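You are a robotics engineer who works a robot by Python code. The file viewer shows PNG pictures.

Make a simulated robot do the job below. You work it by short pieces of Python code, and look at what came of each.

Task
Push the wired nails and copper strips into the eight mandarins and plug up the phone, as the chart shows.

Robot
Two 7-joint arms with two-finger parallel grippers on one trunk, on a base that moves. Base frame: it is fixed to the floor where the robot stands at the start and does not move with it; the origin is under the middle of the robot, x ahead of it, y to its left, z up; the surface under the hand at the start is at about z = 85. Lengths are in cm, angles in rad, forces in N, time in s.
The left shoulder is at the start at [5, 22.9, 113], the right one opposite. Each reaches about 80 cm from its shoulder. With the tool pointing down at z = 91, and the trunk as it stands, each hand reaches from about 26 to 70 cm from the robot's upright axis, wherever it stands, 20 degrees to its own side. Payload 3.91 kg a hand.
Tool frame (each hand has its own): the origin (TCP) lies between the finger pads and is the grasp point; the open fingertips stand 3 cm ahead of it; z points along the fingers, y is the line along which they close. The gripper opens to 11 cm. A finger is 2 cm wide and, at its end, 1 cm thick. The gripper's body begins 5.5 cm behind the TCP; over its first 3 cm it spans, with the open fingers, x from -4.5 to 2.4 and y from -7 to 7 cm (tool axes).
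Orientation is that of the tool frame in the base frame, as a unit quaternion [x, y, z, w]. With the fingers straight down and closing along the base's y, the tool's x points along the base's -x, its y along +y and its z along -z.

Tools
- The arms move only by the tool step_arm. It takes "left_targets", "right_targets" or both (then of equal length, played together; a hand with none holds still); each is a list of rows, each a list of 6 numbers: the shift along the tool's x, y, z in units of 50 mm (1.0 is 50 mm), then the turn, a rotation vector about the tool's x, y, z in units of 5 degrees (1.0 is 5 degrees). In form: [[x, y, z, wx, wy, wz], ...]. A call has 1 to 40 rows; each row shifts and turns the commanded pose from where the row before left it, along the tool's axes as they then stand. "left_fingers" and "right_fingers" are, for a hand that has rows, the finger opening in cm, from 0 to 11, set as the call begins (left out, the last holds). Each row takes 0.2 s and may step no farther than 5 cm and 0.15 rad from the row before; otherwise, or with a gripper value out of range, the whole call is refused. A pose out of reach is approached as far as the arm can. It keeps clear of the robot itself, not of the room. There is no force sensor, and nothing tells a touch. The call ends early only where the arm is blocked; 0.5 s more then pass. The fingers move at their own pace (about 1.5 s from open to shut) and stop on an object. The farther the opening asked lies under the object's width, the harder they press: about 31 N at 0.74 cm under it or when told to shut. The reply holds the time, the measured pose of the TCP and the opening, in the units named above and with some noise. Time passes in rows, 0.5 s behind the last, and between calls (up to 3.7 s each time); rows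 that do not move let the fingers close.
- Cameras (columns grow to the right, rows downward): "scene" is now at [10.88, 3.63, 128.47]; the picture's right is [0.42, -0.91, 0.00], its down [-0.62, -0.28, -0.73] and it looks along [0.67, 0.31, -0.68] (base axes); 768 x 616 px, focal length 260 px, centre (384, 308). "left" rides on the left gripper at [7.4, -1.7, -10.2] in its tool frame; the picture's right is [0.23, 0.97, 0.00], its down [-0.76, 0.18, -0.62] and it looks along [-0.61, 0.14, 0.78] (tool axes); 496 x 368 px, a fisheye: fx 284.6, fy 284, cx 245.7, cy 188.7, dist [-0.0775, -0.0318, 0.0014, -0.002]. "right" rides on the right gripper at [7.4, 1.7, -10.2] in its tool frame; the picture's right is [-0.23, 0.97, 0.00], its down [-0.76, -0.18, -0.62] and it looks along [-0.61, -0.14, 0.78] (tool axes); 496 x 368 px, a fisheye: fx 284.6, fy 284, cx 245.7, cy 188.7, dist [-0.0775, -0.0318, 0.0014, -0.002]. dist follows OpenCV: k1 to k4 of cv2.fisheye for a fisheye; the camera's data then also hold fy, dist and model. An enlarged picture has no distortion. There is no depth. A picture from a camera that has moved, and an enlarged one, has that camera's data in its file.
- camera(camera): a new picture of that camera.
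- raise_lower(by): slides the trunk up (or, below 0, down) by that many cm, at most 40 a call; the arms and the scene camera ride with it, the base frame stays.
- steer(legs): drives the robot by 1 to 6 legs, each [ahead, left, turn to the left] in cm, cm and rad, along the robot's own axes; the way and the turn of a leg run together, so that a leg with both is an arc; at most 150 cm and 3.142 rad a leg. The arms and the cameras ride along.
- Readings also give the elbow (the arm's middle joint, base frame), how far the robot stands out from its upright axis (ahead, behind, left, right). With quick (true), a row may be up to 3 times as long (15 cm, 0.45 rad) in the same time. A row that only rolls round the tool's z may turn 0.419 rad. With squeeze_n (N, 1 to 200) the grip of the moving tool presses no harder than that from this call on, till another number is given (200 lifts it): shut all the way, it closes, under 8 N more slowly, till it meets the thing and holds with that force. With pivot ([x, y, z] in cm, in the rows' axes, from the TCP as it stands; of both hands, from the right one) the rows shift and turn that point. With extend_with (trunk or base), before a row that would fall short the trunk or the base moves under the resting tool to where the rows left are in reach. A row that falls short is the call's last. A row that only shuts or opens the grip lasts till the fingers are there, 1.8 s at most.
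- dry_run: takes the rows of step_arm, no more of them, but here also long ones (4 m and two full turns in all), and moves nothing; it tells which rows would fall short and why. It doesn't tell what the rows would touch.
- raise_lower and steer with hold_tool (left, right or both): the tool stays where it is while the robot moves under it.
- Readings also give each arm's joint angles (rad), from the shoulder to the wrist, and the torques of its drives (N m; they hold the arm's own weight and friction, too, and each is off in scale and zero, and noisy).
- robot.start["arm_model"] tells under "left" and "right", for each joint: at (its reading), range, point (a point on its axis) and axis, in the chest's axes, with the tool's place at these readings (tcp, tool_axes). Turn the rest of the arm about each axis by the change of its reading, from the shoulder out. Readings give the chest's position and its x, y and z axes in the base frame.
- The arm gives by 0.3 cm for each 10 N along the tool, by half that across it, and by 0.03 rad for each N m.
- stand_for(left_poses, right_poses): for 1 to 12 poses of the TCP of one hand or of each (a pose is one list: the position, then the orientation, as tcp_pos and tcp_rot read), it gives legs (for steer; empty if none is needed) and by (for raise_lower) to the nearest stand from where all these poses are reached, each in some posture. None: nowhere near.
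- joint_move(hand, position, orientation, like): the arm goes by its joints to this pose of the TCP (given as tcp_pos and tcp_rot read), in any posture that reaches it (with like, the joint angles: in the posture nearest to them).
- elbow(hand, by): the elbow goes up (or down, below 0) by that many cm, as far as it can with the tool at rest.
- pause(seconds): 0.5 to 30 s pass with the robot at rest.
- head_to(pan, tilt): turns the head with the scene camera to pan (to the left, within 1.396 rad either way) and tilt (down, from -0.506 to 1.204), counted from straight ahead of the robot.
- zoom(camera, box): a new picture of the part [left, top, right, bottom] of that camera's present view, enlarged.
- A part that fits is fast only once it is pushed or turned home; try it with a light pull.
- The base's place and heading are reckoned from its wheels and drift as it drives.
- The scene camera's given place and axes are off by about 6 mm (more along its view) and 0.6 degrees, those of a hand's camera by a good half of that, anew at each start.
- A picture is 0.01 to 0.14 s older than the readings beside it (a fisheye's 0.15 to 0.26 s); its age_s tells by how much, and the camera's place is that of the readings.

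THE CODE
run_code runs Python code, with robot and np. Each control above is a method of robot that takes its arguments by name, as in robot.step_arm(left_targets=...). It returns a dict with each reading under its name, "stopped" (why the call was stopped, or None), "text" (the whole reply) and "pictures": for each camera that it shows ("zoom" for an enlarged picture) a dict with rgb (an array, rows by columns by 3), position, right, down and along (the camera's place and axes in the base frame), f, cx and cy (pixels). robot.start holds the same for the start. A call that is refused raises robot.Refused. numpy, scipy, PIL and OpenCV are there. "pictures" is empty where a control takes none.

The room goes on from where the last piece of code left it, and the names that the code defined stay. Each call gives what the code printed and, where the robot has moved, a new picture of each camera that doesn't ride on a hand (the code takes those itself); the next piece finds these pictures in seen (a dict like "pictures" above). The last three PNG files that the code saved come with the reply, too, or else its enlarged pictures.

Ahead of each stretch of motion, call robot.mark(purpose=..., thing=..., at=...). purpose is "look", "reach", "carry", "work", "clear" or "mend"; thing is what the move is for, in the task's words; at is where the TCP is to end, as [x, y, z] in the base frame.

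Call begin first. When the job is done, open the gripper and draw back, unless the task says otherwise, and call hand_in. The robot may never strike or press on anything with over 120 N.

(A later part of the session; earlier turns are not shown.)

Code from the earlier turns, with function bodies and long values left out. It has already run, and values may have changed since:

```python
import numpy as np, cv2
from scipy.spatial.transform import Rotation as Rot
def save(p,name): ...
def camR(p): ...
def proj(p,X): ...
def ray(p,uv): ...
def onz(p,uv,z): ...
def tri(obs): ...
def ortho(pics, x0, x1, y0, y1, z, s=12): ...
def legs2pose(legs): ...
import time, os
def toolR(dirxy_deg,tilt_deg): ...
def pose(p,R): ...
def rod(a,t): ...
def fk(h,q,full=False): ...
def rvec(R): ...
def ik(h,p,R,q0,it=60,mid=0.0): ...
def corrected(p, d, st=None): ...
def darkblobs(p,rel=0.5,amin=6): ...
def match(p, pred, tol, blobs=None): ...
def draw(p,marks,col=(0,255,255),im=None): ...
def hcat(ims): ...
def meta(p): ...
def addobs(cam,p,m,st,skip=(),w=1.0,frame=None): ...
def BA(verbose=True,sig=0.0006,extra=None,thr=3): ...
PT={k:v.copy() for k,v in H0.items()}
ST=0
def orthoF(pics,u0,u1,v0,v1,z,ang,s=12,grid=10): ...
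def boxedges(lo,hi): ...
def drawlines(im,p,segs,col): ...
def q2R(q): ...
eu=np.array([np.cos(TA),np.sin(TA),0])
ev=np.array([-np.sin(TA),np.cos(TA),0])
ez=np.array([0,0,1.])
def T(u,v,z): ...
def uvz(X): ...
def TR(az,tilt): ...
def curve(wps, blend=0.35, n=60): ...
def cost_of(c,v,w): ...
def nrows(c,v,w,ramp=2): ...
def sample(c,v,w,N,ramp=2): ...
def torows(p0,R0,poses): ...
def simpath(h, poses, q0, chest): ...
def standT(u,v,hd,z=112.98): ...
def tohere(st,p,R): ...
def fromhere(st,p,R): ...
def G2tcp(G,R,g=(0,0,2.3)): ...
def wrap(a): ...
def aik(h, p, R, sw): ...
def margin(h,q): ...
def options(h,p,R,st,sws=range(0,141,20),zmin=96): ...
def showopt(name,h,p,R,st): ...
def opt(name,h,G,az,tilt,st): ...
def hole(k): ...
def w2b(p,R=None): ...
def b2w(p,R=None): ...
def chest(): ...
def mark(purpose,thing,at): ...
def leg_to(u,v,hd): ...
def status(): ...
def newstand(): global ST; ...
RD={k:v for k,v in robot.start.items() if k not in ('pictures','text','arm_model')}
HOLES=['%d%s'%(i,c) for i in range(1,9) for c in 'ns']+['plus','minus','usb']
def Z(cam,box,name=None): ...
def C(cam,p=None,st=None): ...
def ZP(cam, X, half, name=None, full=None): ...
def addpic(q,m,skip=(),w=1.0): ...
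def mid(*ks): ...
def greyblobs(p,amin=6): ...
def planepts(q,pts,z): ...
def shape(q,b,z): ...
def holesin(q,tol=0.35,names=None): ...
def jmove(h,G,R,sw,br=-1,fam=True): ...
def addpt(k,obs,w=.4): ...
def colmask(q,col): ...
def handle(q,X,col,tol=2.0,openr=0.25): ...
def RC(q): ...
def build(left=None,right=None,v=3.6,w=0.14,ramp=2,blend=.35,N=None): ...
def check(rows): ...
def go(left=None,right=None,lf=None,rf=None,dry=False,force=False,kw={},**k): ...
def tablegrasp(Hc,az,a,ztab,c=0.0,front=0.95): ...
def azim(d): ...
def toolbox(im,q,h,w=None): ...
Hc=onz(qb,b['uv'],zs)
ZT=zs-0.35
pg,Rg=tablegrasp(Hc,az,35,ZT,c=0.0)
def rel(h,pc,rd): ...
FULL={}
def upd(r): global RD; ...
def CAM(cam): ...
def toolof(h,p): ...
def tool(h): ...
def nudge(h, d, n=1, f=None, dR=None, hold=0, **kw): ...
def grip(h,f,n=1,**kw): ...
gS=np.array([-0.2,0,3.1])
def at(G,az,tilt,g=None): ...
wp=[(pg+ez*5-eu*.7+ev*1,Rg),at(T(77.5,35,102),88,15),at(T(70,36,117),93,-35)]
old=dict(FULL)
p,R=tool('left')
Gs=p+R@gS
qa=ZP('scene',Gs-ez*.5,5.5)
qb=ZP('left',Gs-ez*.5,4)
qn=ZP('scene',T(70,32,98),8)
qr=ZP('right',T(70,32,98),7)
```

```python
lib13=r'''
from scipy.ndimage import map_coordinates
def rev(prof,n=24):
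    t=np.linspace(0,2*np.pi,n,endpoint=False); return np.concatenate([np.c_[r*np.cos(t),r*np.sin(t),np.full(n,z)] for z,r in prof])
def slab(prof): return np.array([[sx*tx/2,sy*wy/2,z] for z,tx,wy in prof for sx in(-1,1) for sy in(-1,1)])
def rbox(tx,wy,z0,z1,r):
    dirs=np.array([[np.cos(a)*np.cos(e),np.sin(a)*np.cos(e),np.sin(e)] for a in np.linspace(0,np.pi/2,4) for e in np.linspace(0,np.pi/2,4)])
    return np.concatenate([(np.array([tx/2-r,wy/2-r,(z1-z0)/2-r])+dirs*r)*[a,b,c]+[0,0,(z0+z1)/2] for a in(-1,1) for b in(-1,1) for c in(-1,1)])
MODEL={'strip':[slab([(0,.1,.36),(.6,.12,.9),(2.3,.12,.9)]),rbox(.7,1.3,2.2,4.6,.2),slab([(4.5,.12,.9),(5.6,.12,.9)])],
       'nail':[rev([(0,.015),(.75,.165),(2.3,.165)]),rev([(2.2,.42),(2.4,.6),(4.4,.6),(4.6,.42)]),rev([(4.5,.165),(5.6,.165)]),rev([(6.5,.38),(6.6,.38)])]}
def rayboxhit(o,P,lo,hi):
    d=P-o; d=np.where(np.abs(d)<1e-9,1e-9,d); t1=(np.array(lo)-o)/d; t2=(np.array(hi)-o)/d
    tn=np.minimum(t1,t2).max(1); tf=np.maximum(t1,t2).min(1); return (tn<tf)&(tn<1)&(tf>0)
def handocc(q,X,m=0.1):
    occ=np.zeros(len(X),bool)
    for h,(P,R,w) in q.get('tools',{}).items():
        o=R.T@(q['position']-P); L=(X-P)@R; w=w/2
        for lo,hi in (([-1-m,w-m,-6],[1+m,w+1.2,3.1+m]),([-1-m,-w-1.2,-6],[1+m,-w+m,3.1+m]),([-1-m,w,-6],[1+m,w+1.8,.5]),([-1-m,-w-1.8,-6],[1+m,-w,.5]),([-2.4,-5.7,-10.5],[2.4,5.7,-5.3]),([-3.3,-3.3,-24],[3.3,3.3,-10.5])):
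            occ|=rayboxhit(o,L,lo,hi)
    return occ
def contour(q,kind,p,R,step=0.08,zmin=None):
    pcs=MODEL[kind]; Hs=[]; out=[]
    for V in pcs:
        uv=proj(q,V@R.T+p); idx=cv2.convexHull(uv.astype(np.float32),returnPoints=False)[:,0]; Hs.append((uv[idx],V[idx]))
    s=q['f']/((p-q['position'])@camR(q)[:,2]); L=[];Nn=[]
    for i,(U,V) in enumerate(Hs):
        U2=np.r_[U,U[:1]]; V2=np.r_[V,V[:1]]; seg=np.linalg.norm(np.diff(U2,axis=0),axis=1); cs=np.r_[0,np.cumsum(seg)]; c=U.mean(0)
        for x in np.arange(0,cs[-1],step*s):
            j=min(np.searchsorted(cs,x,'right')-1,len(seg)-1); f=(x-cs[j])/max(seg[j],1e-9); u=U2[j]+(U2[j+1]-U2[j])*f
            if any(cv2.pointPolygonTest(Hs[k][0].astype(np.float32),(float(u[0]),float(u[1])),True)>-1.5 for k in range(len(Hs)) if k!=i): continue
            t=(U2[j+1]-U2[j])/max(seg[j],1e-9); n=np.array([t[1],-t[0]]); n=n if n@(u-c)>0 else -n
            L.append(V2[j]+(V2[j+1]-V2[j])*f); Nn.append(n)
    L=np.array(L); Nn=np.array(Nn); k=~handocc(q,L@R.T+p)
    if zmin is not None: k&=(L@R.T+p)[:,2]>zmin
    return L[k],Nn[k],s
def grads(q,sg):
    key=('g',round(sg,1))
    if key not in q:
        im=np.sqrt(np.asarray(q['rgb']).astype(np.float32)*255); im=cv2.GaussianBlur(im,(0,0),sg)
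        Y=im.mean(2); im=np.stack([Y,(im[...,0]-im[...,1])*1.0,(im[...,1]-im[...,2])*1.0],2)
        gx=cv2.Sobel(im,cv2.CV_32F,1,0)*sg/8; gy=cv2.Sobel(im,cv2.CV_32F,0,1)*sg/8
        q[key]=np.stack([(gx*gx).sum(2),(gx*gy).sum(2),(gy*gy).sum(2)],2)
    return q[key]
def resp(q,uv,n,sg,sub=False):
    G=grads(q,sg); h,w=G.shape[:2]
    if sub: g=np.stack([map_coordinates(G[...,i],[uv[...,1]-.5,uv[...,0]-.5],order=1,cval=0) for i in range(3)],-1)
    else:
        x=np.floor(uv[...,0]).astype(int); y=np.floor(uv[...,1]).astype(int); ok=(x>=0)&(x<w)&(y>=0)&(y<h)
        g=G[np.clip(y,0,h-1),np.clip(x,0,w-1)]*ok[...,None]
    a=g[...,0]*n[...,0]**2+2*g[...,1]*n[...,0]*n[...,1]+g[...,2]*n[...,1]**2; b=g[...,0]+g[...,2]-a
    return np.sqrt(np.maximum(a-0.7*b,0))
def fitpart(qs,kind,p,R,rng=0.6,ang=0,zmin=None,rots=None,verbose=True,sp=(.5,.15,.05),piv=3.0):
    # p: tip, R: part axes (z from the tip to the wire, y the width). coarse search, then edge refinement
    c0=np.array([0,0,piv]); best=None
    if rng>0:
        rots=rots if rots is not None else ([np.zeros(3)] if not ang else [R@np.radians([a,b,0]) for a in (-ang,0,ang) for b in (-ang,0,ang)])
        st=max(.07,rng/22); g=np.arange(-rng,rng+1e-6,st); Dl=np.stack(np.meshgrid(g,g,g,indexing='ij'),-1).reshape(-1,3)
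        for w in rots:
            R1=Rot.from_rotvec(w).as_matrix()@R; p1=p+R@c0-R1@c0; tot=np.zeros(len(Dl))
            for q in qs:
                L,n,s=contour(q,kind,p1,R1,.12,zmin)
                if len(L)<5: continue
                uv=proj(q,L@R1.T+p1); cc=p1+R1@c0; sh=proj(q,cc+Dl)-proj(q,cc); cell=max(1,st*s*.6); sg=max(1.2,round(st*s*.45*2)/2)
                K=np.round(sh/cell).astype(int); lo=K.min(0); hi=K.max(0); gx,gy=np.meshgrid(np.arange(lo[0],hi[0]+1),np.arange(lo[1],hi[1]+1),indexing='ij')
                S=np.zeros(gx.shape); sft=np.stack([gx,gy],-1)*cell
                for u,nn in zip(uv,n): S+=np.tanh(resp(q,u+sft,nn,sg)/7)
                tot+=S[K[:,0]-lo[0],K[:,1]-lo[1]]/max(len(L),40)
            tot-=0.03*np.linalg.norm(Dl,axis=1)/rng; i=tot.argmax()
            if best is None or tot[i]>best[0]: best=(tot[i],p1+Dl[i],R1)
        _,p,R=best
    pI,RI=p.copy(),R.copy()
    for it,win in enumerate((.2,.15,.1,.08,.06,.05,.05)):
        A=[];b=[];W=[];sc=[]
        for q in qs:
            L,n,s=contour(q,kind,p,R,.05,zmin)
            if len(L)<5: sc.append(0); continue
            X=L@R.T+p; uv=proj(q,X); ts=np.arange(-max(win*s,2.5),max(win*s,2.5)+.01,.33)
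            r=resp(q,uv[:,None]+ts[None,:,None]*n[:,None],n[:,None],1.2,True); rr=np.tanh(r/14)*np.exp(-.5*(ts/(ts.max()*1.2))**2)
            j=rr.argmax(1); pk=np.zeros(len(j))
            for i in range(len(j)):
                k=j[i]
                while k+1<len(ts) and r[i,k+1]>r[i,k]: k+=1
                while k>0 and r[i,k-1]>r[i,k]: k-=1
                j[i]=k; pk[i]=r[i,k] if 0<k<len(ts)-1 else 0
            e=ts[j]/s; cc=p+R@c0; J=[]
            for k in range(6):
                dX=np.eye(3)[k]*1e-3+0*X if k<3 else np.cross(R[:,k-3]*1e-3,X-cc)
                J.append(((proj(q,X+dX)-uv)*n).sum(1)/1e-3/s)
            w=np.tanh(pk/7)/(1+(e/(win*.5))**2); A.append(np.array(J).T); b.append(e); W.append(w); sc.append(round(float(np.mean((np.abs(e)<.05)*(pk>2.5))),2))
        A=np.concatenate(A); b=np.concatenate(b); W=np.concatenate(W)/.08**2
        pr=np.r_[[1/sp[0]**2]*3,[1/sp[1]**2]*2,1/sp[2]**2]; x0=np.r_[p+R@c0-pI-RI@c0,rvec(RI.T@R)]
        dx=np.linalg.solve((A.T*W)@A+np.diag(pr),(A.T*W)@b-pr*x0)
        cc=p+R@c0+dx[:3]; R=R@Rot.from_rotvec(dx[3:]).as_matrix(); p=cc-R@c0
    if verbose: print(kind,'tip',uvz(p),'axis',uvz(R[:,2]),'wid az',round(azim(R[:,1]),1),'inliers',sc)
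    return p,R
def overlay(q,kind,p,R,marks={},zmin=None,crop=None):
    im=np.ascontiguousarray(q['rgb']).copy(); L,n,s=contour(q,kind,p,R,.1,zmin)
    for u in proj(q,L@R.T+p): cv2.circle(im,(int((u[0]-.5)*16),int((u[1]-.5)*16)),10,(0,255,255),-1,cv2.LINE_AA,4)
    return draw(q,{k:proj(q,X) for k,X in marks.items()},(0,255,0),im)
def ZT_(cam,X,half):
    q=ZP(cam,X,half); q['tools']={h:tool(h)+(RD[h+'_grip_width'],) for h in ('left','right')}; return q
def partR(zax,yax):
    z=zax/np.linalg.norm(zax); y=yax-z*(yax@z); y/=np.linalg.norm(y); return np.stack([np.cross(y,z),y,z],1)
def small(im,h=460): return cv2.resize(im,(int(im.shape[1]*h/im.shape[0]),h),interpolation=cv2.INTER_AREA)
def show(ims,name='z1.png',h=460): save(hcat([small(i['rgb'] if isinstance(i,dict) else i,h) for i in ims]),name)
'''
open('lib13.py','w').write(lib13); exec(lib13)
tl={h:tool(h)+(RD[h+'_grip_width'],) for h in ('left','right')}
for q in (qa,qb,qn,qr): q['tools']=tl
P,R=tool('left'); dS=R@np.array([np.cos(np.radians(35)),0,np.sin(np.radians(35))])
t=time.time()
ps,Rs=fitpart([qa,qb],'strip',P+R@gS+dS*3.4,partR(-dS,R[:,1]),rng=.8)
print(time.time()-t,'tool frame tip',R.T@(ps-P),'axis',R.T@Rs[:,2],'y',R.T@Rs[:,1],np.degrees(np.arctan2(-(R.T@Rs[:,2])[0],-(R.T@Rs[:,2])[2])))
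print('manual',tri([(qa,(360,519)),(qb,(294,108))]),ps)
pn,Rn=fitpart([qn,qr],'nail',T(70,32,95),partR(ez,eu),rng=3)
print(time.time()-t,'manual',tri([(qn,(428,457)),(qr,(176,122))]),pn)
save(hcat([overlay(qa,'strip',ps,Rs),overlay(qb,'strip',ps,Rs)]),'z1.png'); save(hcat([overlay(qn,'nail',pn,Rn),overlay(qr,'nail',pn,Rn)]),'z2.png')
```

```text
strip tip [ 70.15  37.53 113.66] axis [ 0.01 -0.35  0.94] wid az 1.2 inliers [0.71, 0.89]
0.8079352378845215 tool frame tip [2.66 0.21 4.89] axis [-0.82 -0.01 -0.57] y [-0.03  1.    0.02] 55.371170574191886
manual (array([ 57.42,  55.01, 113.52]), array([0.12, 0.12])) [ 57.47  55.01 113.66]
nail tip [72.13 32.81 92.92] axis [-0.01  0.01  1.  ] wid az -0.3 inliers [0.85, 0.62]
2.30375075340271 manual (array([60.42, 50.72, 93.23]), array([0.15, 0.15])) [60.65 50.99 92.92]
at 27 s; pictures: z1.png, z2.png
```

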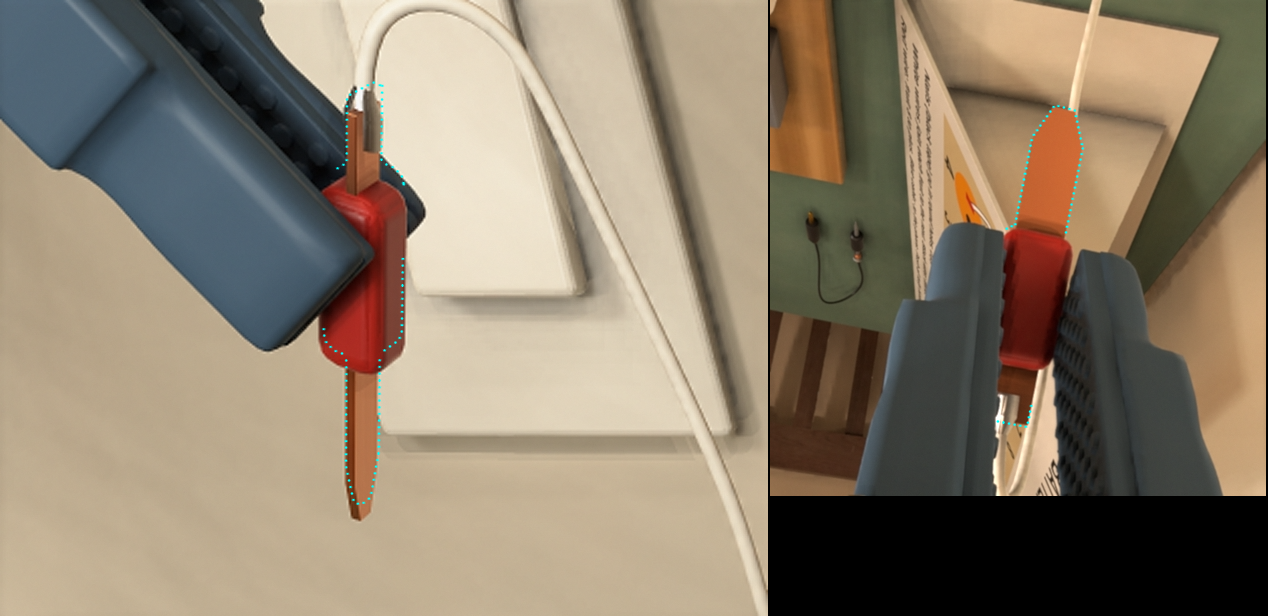

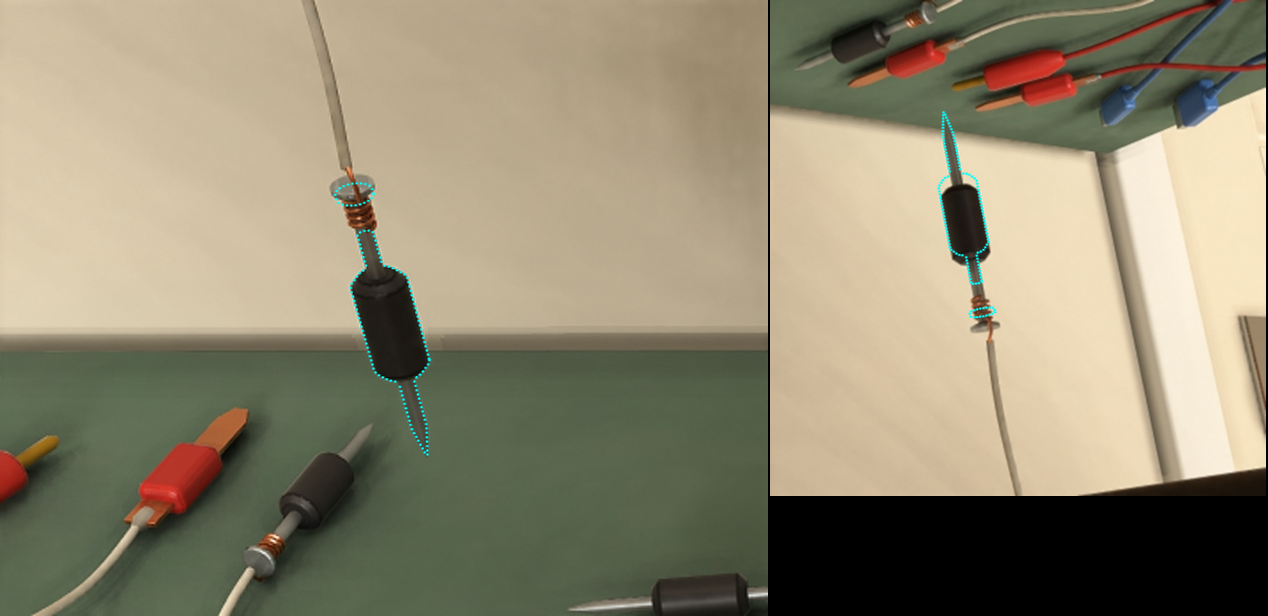

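```python
lib14=r'''
def shifted(q,o):
    r=dict(q); r['cx']=q['cx']+o[0]; r['cy']=q['cy']+o[1]; return r
def fitpart(qs,kind,p,R,rng=0.6,ang=0,zmin=None,rots=None,verbose=True,sp=(.5,.15,.05),piv=3.0,off=0.3,plane=None):
    c0=np.array([0,0,piv]); best=None
    for q in qs: grads(q,1.2)
    if rng>0:
        rots=rots if rots is not None else ([np.zeros(3)] if not ang else [R@np.radians([a,b,0]) for a in (-ang,0,ang) for b in (-ang,0,ang)])
        st=max(.07,rng/24); g=np.arange(-rng,rng+1e-6,st); Dl=np.stack(np.meshgrid(g,g,g if plane is None else [0],indexing='ij'),-1).reshape(-1,3)
        for w in rots:
            R1=Rot.from_rotvec(w).as_matrix()@R; p1=p+R@c0-R1@c0; tot=np.zeros(len(Dl)); keep=[]
            for q in qs:
                L,n,s=contour(q,kind,p1,R1,.12,zmin)
                if len(L)<5: keep.append(None); continue
                uv=proj(q,L@R1.T+p1); cc=p1+R1@c0; sh=proj(q,cc+Dl)-proj(q,cc); cell=max(1,st*s*.6); sg=max(1.2,round(st*s*.4*2)/2)
                m=int(np.ceil(off*s/cell)); K=np.round(sh/cell).astype(int); lo=K.min(0)-m; hi=K.max(0)+m; gx,gy=np.meshgrid(np.arange(lo[0],hi[0]+1),np.arange(lo[1],hi[1]+1),indexing='ij')
                S=np.zeros(gx.shape); sft=np.stack([gx,gy],-1)*cell
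                for u,nn in zip(uv,n): S+=np.tanh(resp(q,u+sft,nn,sg)/7)
                S/=max(len(L),40); Sb=S.copy(); Ob=np.zeros(S.shape+(2,))
                for a in range(-m,m+1):
                    for b in range(-m,m+1):
                        d=np.hypot(a,b)*cell/s
                        if d>off or d==0: continue
                        Sh=np.roll(S,(-a,-b),(0,1))-0.1*(d/off)**2; k=Sh>Sb; Sb[k]=Sh[k]; Ob[k]=(a*cell,b*cell)
                tot+=Sb[K[:,0]-lo[0],K[:,1]-lo[1]]; keep.append(Ob[K[:,0]-lo[0],K[:,1]-lo[1]]+K*cell-sh)
            tot-=0.03*np.linalg.norm(Dl,axis=1)/rng; i=tot.argmax()
            if best is None or tot[i]>best[0]: best=(tot[i],p1+Dl[i],R1,[np.zeros(2) if k is None else k[i].copy() for k in keep])
        _,p,R,O=best
    else: O=[np.zeros(2) for q in qs]
    pI,RI=p.copy(),R.copy(); nq=len(qs)
    for it,win in enumerate((.16,.13,.1,.08,.06,.05,.05)):
        A=[];b=[];W=[];sc=[];SS=[]
        for iq,q0 in enumerate(qs):
            q=shifted(q0,O[iq]); L,n,s=contour(q,kind,p,R,.05,zmin); SS.append(s)
            if len(L)<5: sc.append(0); continue
            X=L@R.T+p; uv=proj(q,X); ts=np.arange(-max(win*s,2.5),max(win*s,2.5)+.01,.33)
            r=resp(q,uv[:,None]+ts[None,:,None]*n[:,None],n[:,None],1.2,True); rr=np.tanh(r/14)*np.exp(-.5*(ts/(ts.max()*1.2))**2)
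            j=rr.argmax(1); pk=np.zeros(len(j))
            for i in range(len(j)):
                k=j[i]
                while k+1<len(ts) and r[i,k+1]>r[i,k]: k+=1
                while k>0 and r[i,k-1]>r[i,k]: k-=1
                j[i]=k; pk[i]=r[i,k] if 0<k<len(ts)-1 else 0
            e=ts[j]/s; cc=p+R@c0; J=np.zeros((len(e),6+2*nq))
            for k in range(6):
                dX=np.eye(3)[k]*1e-3+0*X if k<3 else np.cross(R[:,k-3]*1e-3,X-cc)
                J[:,k]=((proj(q,X+dX)-uv)*n).sum(1)/1e-3/s
            J[:,6+2*iq:8+2*iq]=n
            w=np.tanh(pk/7)/(1+(e/(win*.5))**2); A.append(J); b.append(e); W.append(w); sc.append((len(e),round(float(np.mean((np.abs(e)<.05)*(pk>2.5))),2)))
        A=np.concatenate(A); b=np.concatenate(b); W=np.concatenate(W)/.08**2
        pr=np.r_[[1/sp[0]**2]*3,[1/sp[1]**2]*2,1/sp[2]**2,[1/(off/3)**2]*2*nq]; x0=np.r_[p+R@c0-pI-RI@c0,rvec(RI.T@R),np.concatenate([o/s for o,s in zip(O,SS)])]
        if plane is not None: pr[2]=1/plane**2
        dx=np.linalg.solve((A.T*W)@A+np.diag(pr),(A.T*W)@b-pr*x0)
        cc=p+R@c0+dx[:3]; R=R@Rot.from_rotvec(dx[3:6]).as_matrix(); p=cc-R@c0
        O=[o+dx[6+2*i:8+2*i]*SS[i] for i,o in enumerate(O)]
    for q,o in zip(qs,O): q['off']=o
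    if verbose: print(kind,'tip',uvz(p),'axis',uvz(R[:,2]),'wid az',round(azim(R[:,1]),1),'inl',sc,'offs',[round(float(np.linalg.norm(o)/s),2) for o,s in zip(O,SS)])
    return p,R
def overlay(q,kind,p,R,marks={},zmin=None):
    im=np.ascontiguousarray(q['rgb']).copy(); q2=shifted(q,q.get('off',(0,0))); L,n,s=contour(q2,kind,p,R,.1,zmin)
    if len(L):
        for u in proj(q2,L@R.T+p): cv2.circle(im,(int((u[0]-.5)*16),int((u[1]-.5)*16)),12,(0,255,255),-1,cv2.LINE_AA,4)
    return draw(q,{k:proj(q,X) for k,X in marks.items()},(0,255,0),im)
NP=[0]
def feed(qs,X,w=.5,name=None):
    NP[0]+=1; k=name or 'p%d'%NP[0]; PT.setdefault(k,np.array(X))
    for q in qs: addpic(q,{k:proj(shifted(q,q['off']),X)},w=w)
'''
open('lib14.py','w').write(lib14); exec(lib14)
MODEL['nail'][3]=rev([(6.55,.42),(6.68,.42)])
ps,Rs=fitpart([qa,qb],'strip',P+R@gS+dS*3.4,partR(-dS,R[:,1]),rng=.8)
pn,Rn=fitpart([qn,qr],'nail',T(70,32,95),partR(ez,eu),rng=3,off=.4)
feed([qa,qb],ps+Rs[:,2]*1.5); feed([qn,qr],pn+Rn[:,2]*3,w=.2)
# the held tape is centred between the fingers
PT['Lc1']=R.T@(ps+Rs[:,2]*3.6-P); Pb,Rb=w2b(P,R)
for q in (qa,qb): addobs(q['cam'],q['raw'],{'Lc1':proj(shifted(q,q['off']),ps+Rs[:,2]*3.6)},ST,w=.4,frame=(Pb,Rb))
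def extra(p): return [p[k][1]/.03 for k in p if k[:2] in ('Lc','Rc')]
BA(extra=extra); print(PT['Lc1'],uvz(PT['6s']),uvz(PT['7n']))
show([overlay(qa,'strip',ps,Rs),overlay(qb,'strip',ps,Rs),overlay(qn,'nail',pn,Rn),overlay(qr,'nail',pn,Rn)],h=400)
```

```text
strip tip [ 70.11  37.48 113.54] axis [ 0.01 -0.35  0.94] wid az 2.1 inl [(213, 0.77), (127, 0.91)] offs [0.13, 0.1]
nail tip [71.95 32.68 93.17] axis [0.   0.02 1.  ] wid az -0.4 inl [(286, 0.95), (284, 0.78)] offs [0.12, 0.09]
n 151 median res 0.21 cost 50.5 it 6
scene [0.26 0.02 0.27] [-0.11 -0.1  -0.49] sd [0.11 0.15 0.11] [0.13 0.11 0.12]
left [-0.02  0.38  0.31] [-0.45  0.27 -0.02] sd [0.06 0.1  0.09] [0.11 0.1  0.11]
right [-0.38 -0.11  0.92] [-0.15  0.04 -0.07] sd [0.07 0.12 0.08] [0.12 0.11 0.12]
stand 1 [0.03 0.27 0.04] -0.031 sd [0.05 0.06]
pose noise rms 0.013 0.00027
bad []
[-0.31  0.02  2.84] [53.7  24.62 91.31] [54.31 19.22 91.31]
at 27 s; pictures: z1.png
```

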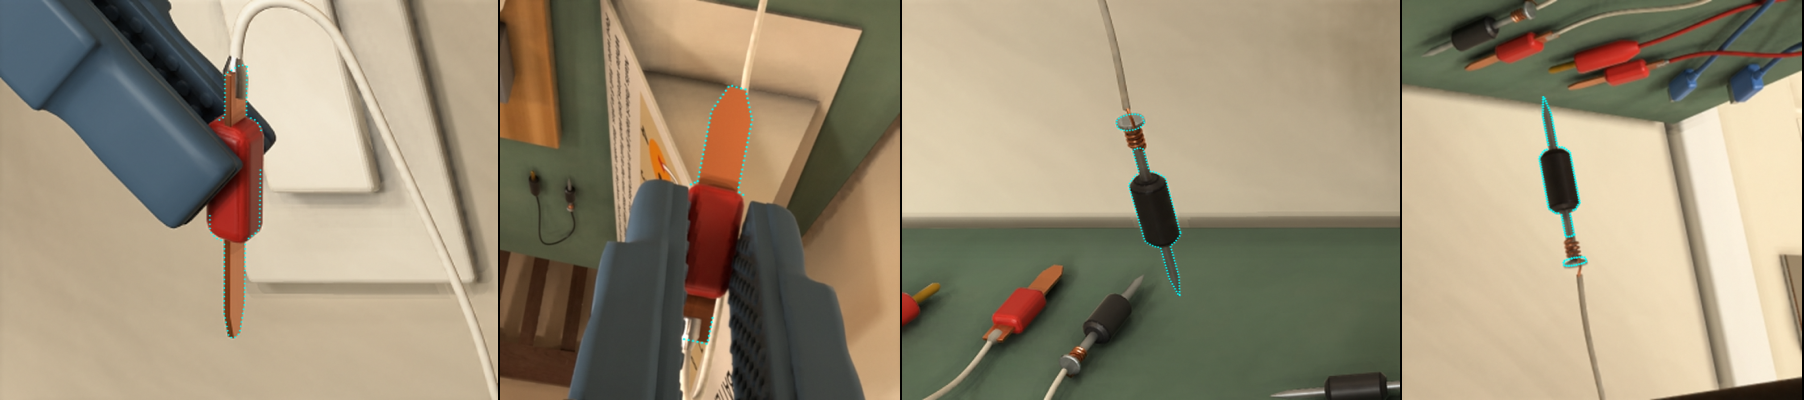

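```python
gN=np.array([.15,0,2.55])
wl=[at(T(54,22.5,118),95,-55)]
wr=[at(T(52.5,12,100),-115,-35,gN)]
mark('carry','white wire for fruits 6 and 7',wl[-1][0])
r=go(left=wl,right=wr,rf=4.0,v=2.5,w=.1,ramp=5)
def findnail(X0,rng=3.5,cams=('scene','right'),half=7,kind='nail',**k):
    qs=[ZT_(c,X0+ez*3,half if c=='scene' else half*.85) for c in cams]
    p,R=fitpart(qs,kind,X0,partR(ez,eu),rng=rng,off=.3,**k); return p,R,qs
pn,Rn,qs=findnail(T(55.5,19,95.3))
show([overlay(q,'nail',pn,Rn) for q in qs]+[CAM('left')])
```

```text
left 14 rows; err [ 0.01 -0.05 -0.13] 0.33 deg w 1.19 q [ 2.13  1.59 -1.5   2.01  2.34 -1.3  -0.5 ] elb [ 36.  59. 114.]
right 14 rows; err [-0.18 -0.1  -0.01] 0.45 deg w 4.04 q [ 1.53  0.1  -1.38  1.61  1.57 -1.16 -0.05] elb [ 32. -25. 112.]
nail tip [53.57 19.65 94.85] axis [0.08 0.04 1.  ] wid az -0.5 inl [(264, 0.88), (232, 0.88)] offs [0.02, 0.02]
at 31 s; pictures: scene, z1.png
```

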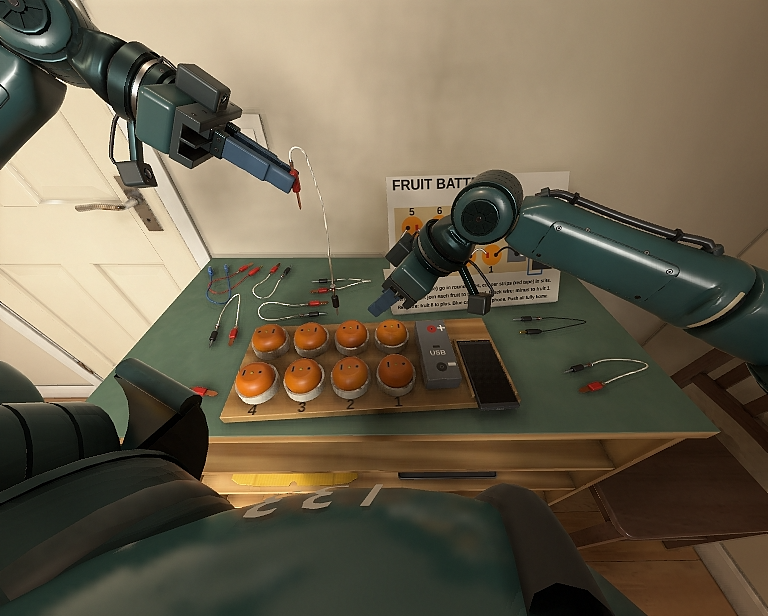

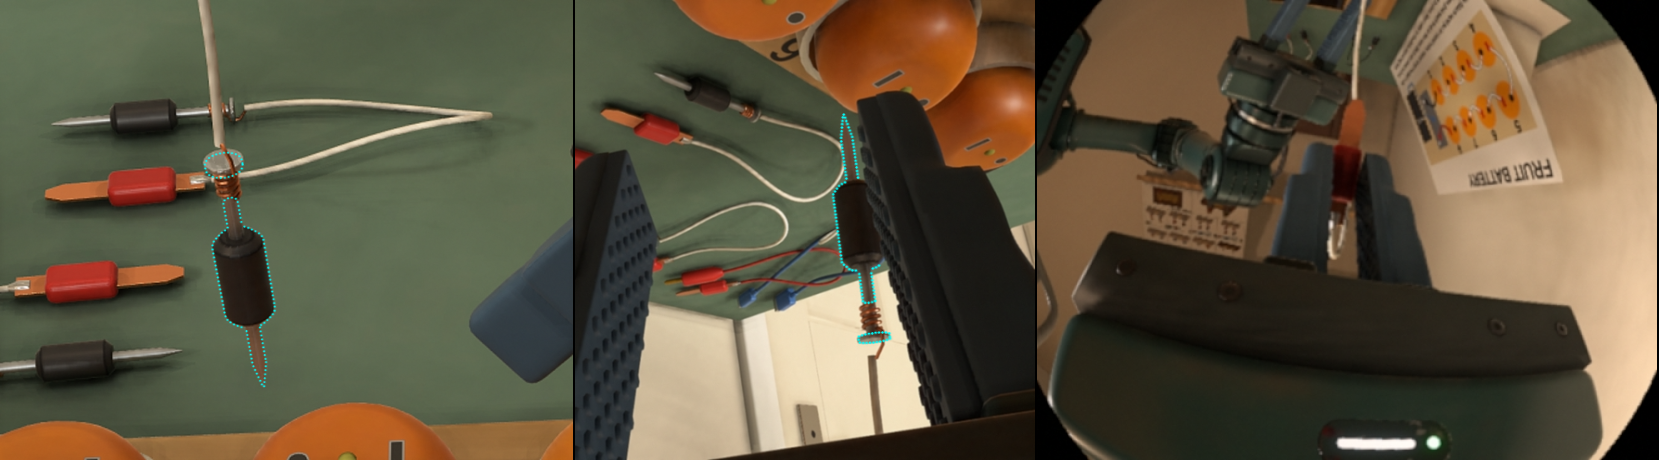

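```python
FULL.clear()
hist=[]
for i in range(3):
    pn,Rn,qs=findnail(pn,rng=1.5,half=6); hist.append(pn); print('clock',RD['clock'],[q['age_s'] for q in qs])
    if i<2: r=upd(robot.pause(seconds=0.5))
show([overlay(q,'nail',pn,Rn) for q in qs],h=300)
```

```text
nail tip [54.67 20.55 94.58] axis [0.04 0.01 1.  ] wid az 0.1 inl [(260, 0.87), (286, 0.85)] offs [0.11, 0.11]
clock 30.2 [0.018, 0.211]
nail tip [54.65 20.48 94.77] axis [0.04 0.01 1.  ] wid az -1.0 inl [(262, 0.87), (288, 0.88)] offs [0.02, 0.03]
clock 32.8 [0.027, 0.221]
nail tip [54.69 20.49 94.74] axis [0.03 0.01 1.  ] wid az -1.0 inl [(260, 0.87), (288, 0.88)] offs [0.01, 0.01]
clock 33.3 [0.037, 0.198]
at 33 s; pictures: scene, z1.png
```

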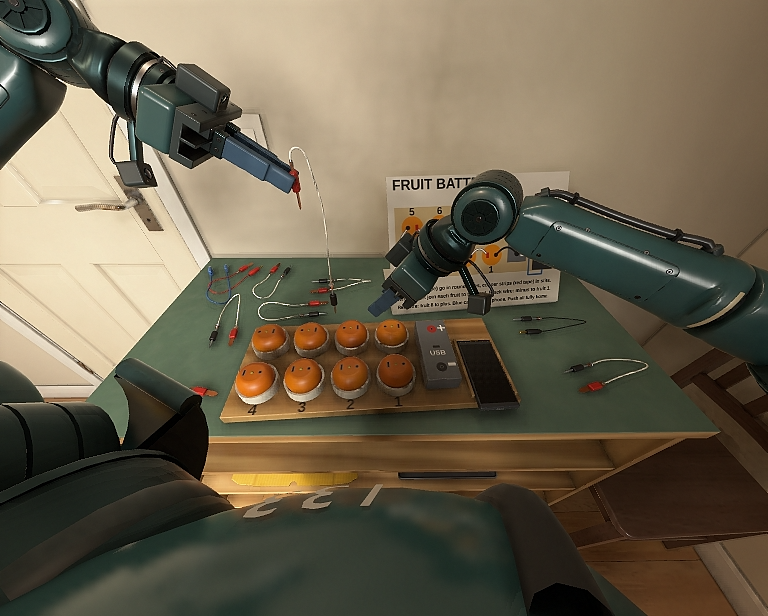

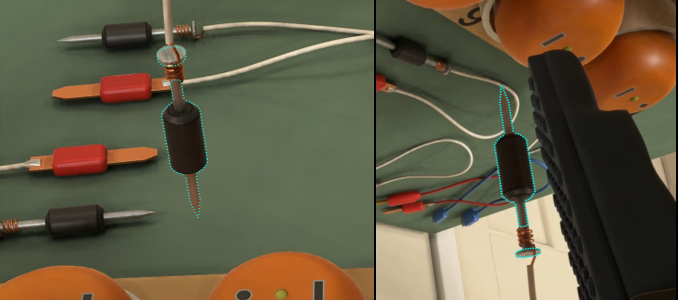

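```python
def intool(h,p,R):
    P,Rt=tool(h); return Rt.T@(p-P),Rt.T@R
def fromtool(h,p,R):
    P,Rt=tool(h); return Rt@p+P,Rt@R
Hn=pn+Rn[:,2]*3.4
tg=at(Hn,-115,-35,gN); back=-TR(-115,0)[:,0]
mark('reach','nail of the white wire for fruit 7',tg[0])
r=go(right=[(tg[0]-back*3,tg[1]),tg],v=2.2)
pn,Rn,qs=findnail(pn,rng=.6,half=5)
a,b=intool('right',pn+Rn[:,2]*3.4,Rn); print('handle in tool',a,'want',gN)
show([overlay(q,'nail',pn,Rn) for q in qs],h=400)
```

```text
right 7 rows; err [ 0.14  0.09 -0.22] 0.43 deg w 4.04 q [ 1.51 -0.18 -1.42  1.35  1.5  -1.11 -0.05] elb [ 35. -16. 112.]
nail tip [54.89 20.62 94.67] axis [0.05 0.03 1.  ] wid az 0.3 inl [(52, 1.0), (289, 0.87)] offs [0.11, 0.09]
handle in tool [-0.07 -0.05  2.51] want [0.15 0.   2.55]
at 35 s; pictures: scene, z1.png
```

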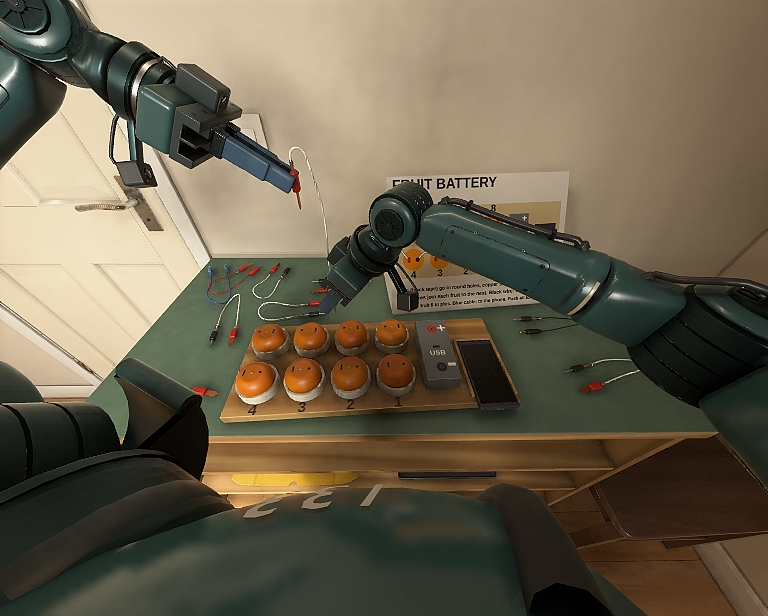

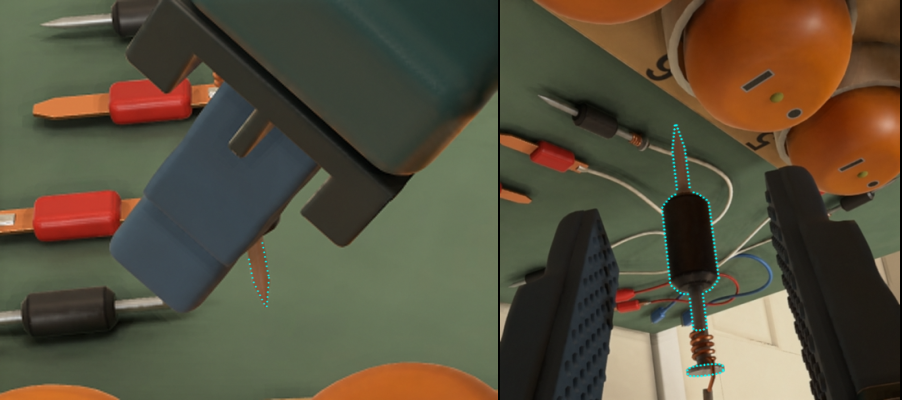

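```python
nudge('right',ez*.2,n=1,f=0,hold=5)
pn,Rn,qs=findnail(pn,rng=.6,half=4.5)
a,b=intool('right',pn+Rn[:,2]*3.4,Rn); print('handle in tool',a,'axis',b[:,2])
HELD={'right':('nail',)+intool('right',pn,Rn)}
def axmargin(h):
    k,p,R=HELD[h]; return (np.array([1,0,3])-p)@R[:,2]-2.2,(np.array([-1,0,3])-p)@R[:,2]-2.2
print('finger corner above tape front',axmargin('right'))
P,R=tool('left'); q2=[ZT_('scene',P+R@gS-ez*.5,5),ZT_('left',P+R@gS-ez*.5,4)]
dS=R@np.array([np.cos(np.radians(35)),0,np.sin(np.radians(35))])
ps,Rs=fitpart(q2,'strip',P+R@gS+dS*3.4,partR(-dS,R[:,1]),rng=.5)
HELD['left']=('strip',)+intool('left',ps,Rs); print(HELD['left'],axmargin('left'))
show([overlay(q,'nail',pn,Rn) for q in qs]+[overlay(q,'strip',ps,Rs) for q in q2],h=400)
```

```text
asked [0.  0.  0.2] got [-0.15  0.04  0.24] turn [0.35 0.04 0.03] w 1.08 tq [18.43, 0.68, 5.26, 0.69, -0.04, 0.38, -0.1]
nail tip [54.77 20.48 94.76] axis [0.01 0.03 1.  ] wid az -0.0 inl [(66, 0.97), (163, 0.89)] offs [0.01, 0.01]
handle in tool [ 0.2  -0.05  2.51] axis [-0.6  0.  -0.8]
finger corner above tape front (np.float64(0.3342011131291027), np.float64(1.5297063453385005))
strip tip [ 54.06  22.66 114.57] axis [ 0.01 -0.01  1.  ] wid az 3.5 inl [(207, 0.82), (125, 0.94)] offs [0.05, 0.05]
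('strip', array([2.6 , 0.07, 4.84]), array([[-0.57, -0.01, -0.82],
       [-0.02,  1.  ,  0.  ],
       [ 0.82,  0.02, -0.57]])) (np.float64(0.15929936821686663), np.float64(1.806709328810034))
at 36 s; pictures: scene, z1.png
```

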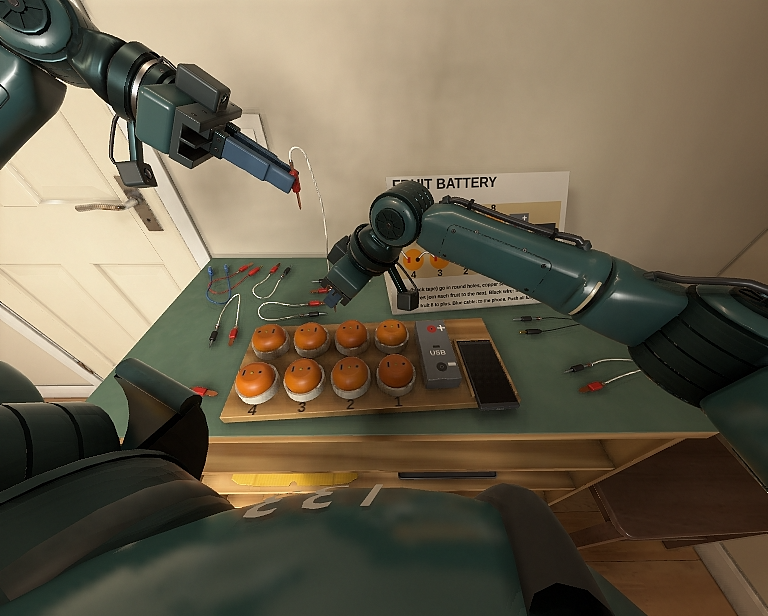

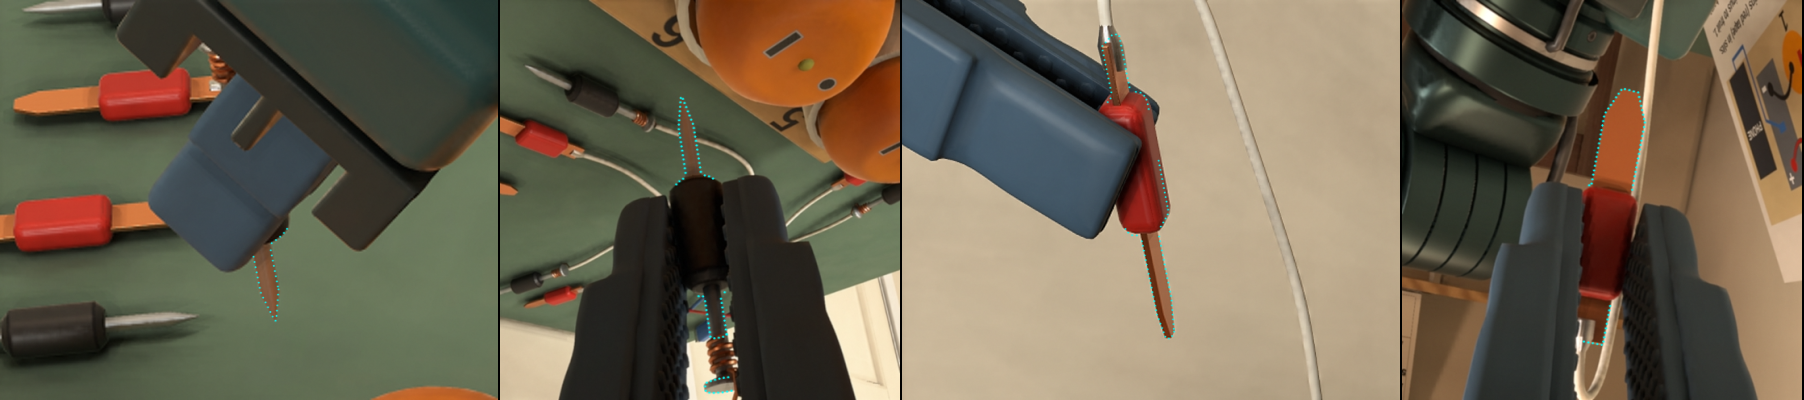

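```python
lib15=r'''
SLIT=20.3-15.6
def over(h,X,leanaz=None,widaz=None):
    # tool pose that puts the held part's tip at X, upright
    k,pt,Rt=HELD[h]; P,R=tool(h); z=Rt[:,2]
    x=np.array([1.,0,0]); x=x-z*(x@z); x/=np.linalg.norm(x)   # lean direction in tool axes
    if widaz is not None:
        y=Rt[:,1]-z*(Rt[:,1]@z); y/=np.linalg.norm(y); cands=[]
        for s in (0,180):
            a=np.radians(widaz+s); yw=T(np.cos(a),np.sin(a),0); Rw=partR(ez,yw)@partR(z,y).T
            ref=azim(R[:,0]) if leanaz is None else leanaz
            cands.append((np.cos(np.radians(azim(Rw@x)-ref)),Rw))
        Rw=max(cands,key=lambda c:c[0])[1]
    else:
        a=np.radians(azim(R@x) if leanaz is None else leanaz); Rw=partR(ez,T(np.cos(a),np.sin(a),0))@partR(z,x).T
    return X-Rw@pt,Rw
def register(q,names,tol=.3):
    m=holesin(q,tol,names)
    if not m: return q,m,None
    o=np.mean([b['uv']-proj(q,PT[k]) for k,b in m.items()],0); return shifted(q,o),m,o
def measure(h,hk,cams=None,half=3.6,rng=.3,add=True,zmin=True,upd_held=True):
    k,pt,Rt=HELD[h]; p,R=fromtool(h,pt,Rt); cams=cams or ('scene',h); qs=[]; info=[]
    for c in cams:
        q=ZT_(c,PT[hk]+ez*1.2,half*(1.25 if c=='scene' else 1)); q2,m,o=register(q,[hk]+[n for n in HOLES if n!=hk and np.linalg.norm(PT[n]-PT[hk])<3])
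        if add and m: addpic(q,m,w=.6)
        s=q['f']/((PT[hk]-q['position'])@camR(q)[:,2]); info.append((c,list(m),None if o is None else (o/s).round(2).tolist())); qs.append(q2)
    p,R=fitpart(qs,k,p,R,rng=rng,off=.12,zmin=PT[hk][2]+.03 if zmin else None,sp=(.3,.06,.04))
    a,b=intool(h,p,R); print(h,hk,'tip-hole',uvz(p-PT[hk]),'tilt',np.degrees(uvz(R[:,2])[:2]).round(1),'slip',(a-pt).round(2),round(np.degrees(np.linalg.norm(rvec(b@Rt.T))),1),info)
    if upd_held: HELD[h]=(k,a,b)
    return p,R,[overlay(q,k,p,R,{hk:PT[hk]},zmin=PT[hk][2]+.03) for q in qs]
'''
open('lib15.py','w').write(lib15); exec(lib15)
tl_=over('left',PT['6s']+ez*.7,widaz=SLIT); tr_=over('right',PT['7n']+ez*.7,leanaz=-115)
mark('carry','copper strip into fruit 6, nail into fruit 7',tl_[0])
r=go(left=[(tl_[0]+ez*14+ev*1,tl_[1]),tl_],right=[(tr_[0]+ez*2,tr_[1]),tr_],v=2.6,ramp=3)
ps,Rs,i1=measure('left','6s'); pn,Rn,i2=measure('right','7n')
show(i1+i2,h=420)
```

```text
left 12 rows; err [0.08 0.   0.22] 0.16 deg w 1.19 q [ 1.87  1.86 -2.    2.17  2.23 -0.85 -1.06] elb [ 29.  61. 110.]
right 12 rows; err [ 0.13 -0.09 -0.08] 0.36 deg w 1.08 q [ 1.46 -0.11 -1.45  1.42  1.46 -1.05 -0.04] elb [ 34. -18. 109.]
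strip tip [53.67 24.61 92.26] axis [-0.   -0.01  1.  ] wid az 3.7 inl [(149, 0.63), (125, 0.78)] offs [0.0, 0.0]
left 6s tip-hole [-0.04 -0.01  0.95] tilt [-0.2 -0.4] slip [-0.02 -0.13 -0.03] 1.2 [('scene', ['6s', '6n'], [-0.03, -0.02]), ('left', ['6s', '6n'], [0.13, -0.04])]
nail tip [54.37 19.19 92.08] axis [-0.    0.01  1.  ] wid az -0.0 inl [(39, 1.0), (138, 0.61)] offs [0.01, 0.01]
right 7n tip-hole [ 0.05 -0.03  0.77] tilt [-0.1  0.7] slip [-0.13  0.1  -0.1 ] 0.4 [('scene', ['7n', '7s'], [-0.03, -0.03]), ('right', ['7n', '7s'], [-0.12, -0.18])]
at 39 s; pictures: scene, z1.png
```

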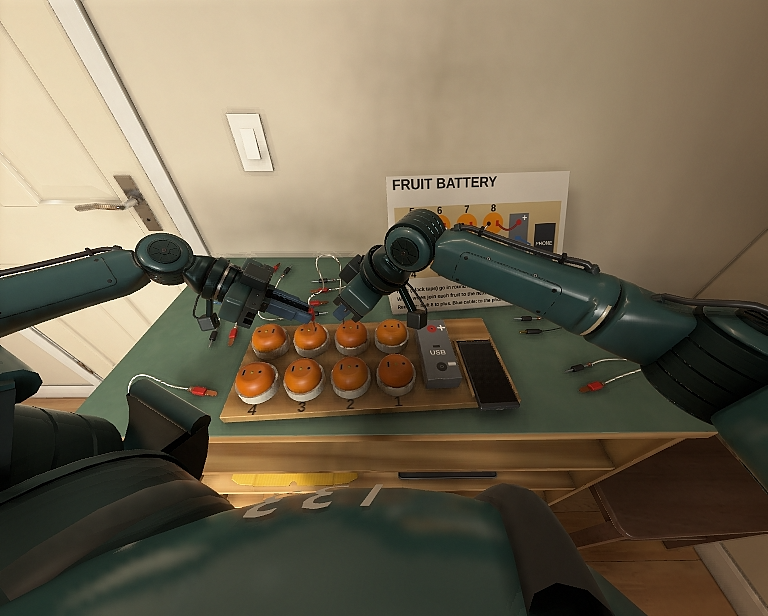

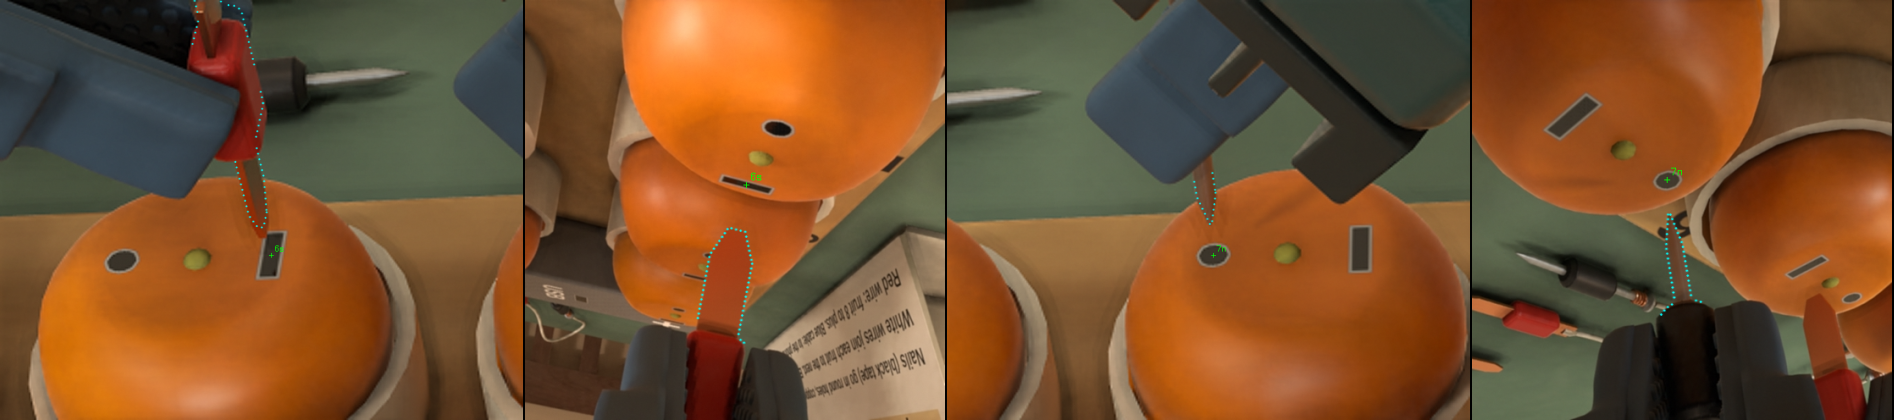

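```python
BA(extra=extra); print(uvz(PT['6s']),uvz(PT['7n']))
ps,Rs,i1=measure('left','6s',half=2.6,add=False); pn,Rn,i2=measure('right','7n',half=2.6,add=False)
save(hcat(i1),'z1.png')
```

```text
n 159 median res 0.24 cost 60.7 it 5
scene [ 0.31 -0.05  0.39] [-0.17 -0.11 -0.54] sd [0.1  0.14 0.08] [0.13 0.11 0.1 ]
left [-0.06  0.4   0.41] [-0.45  0.26 -0.07] sd [0.05 0.1  0.05] [0.1 0.1 0.1]
right [-0.33  0.01  1.02] [ 0.01 -0.01 -0.17] sd [0.06 0.08 0.07] [0.1 0.1 0.1]
stand 1 [0.02 0.26 0.03] -0.029 sd [0.05 0.06]
pose noise rms 0.014 0.00024
bad []
[53.74 24.57 91.28] [54.34 19.17 91.3 ]
strip tip [53.7  24.54 92.18] axis [-0.01 -0.01  1.  ] wid az 2.9 inl [(155, 0.58), (126, 0.78)] offs [0.03, 0.03]
left 6s tip-hole [-0.04 -0.03  0.9 ] tilt [-0.6 -0.4] slip [0.02 0.04 0.1 ] 0.9 [('scene', ['6s', '6n'], [-0.02, -0.01]), ('left', ['6s', '6n'], [0.03, 0.01])]
nail tip [54.4  19.15 92.03] axis [-0.    0.01  1.  ] wid az -0.0 inl [(40, 1.0), (146, 0.59)] offs [0.01, 0.01]
right 7n tip-hole [ 0.06 -0.02  0.74] tilt [-0.1  0.8] slip [ 0.03 -0.06  0.02] 0.1 [('scene', ['7n', '7s'], [-0.02, -0.02]), ('right', ['7n', '7s'], [-0.03, -0.05])]
at 39 s; pictures: z1.png
```

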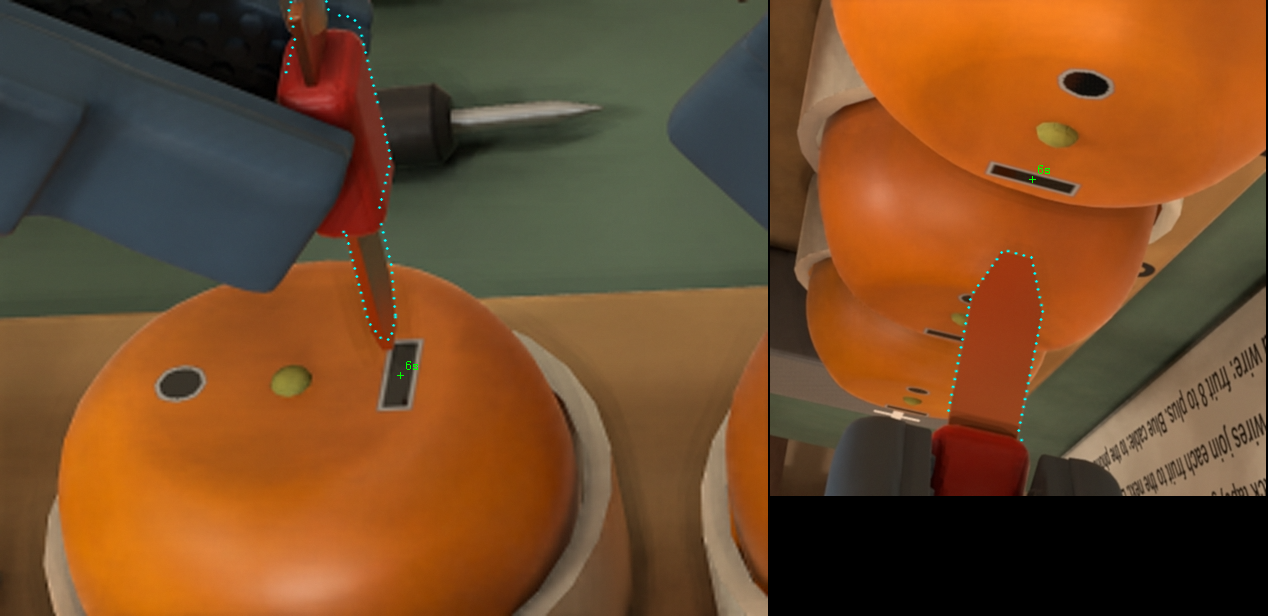

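```python
mark('work','push copper strip into fruit 6',over('left',PT['6s']-ez*2.2,widaz=SLIT)[0])
print(RD['left_joint torques'])
d=PT['6s']-ez*.9-ps
nudge('left',d,n=4)
p_,R_=fromtool('left',*HELD['left'][1:]); print('by arm',uvz(p_-PT['6s']))
ps,Rs,i1=measure('left','6s',half=3,add=False,upd_held=False)
show(i1,h=400)
```

```text
[2.24, -4.37, 5.26, 0.69, 0.35, 0.49, 0.13]
asked [ 0.04  0.03 -1.8 ] got [ 0.1   0.02 -1.9 ] turn [0.03 0.06 0.07] w 1.19 tq [2.33, -2.92, 4.79, 0.75, 0.33, 0.25, 0.06]
by arm [ 0.06 -0.01 -1.  ]
strip tip [53.96 24.57 90.05] axis [-0.01  0.01  1.  ] wid az 2.1 inl [(91, 0.89), (64, 0.67)] offs [0.0, 0.0]
left 6s tip-hole [ 0.22 -0.   -1.23] tilt [-0.3  0.6] slip [0.18 0.16 0.14] 1.5 [('scene', ['6s', '6n'], [0.03, -0.02]), ('left', ['6n'], [-0.1, -0.01])]
at 40 s; pictures: scene, z1.png
```

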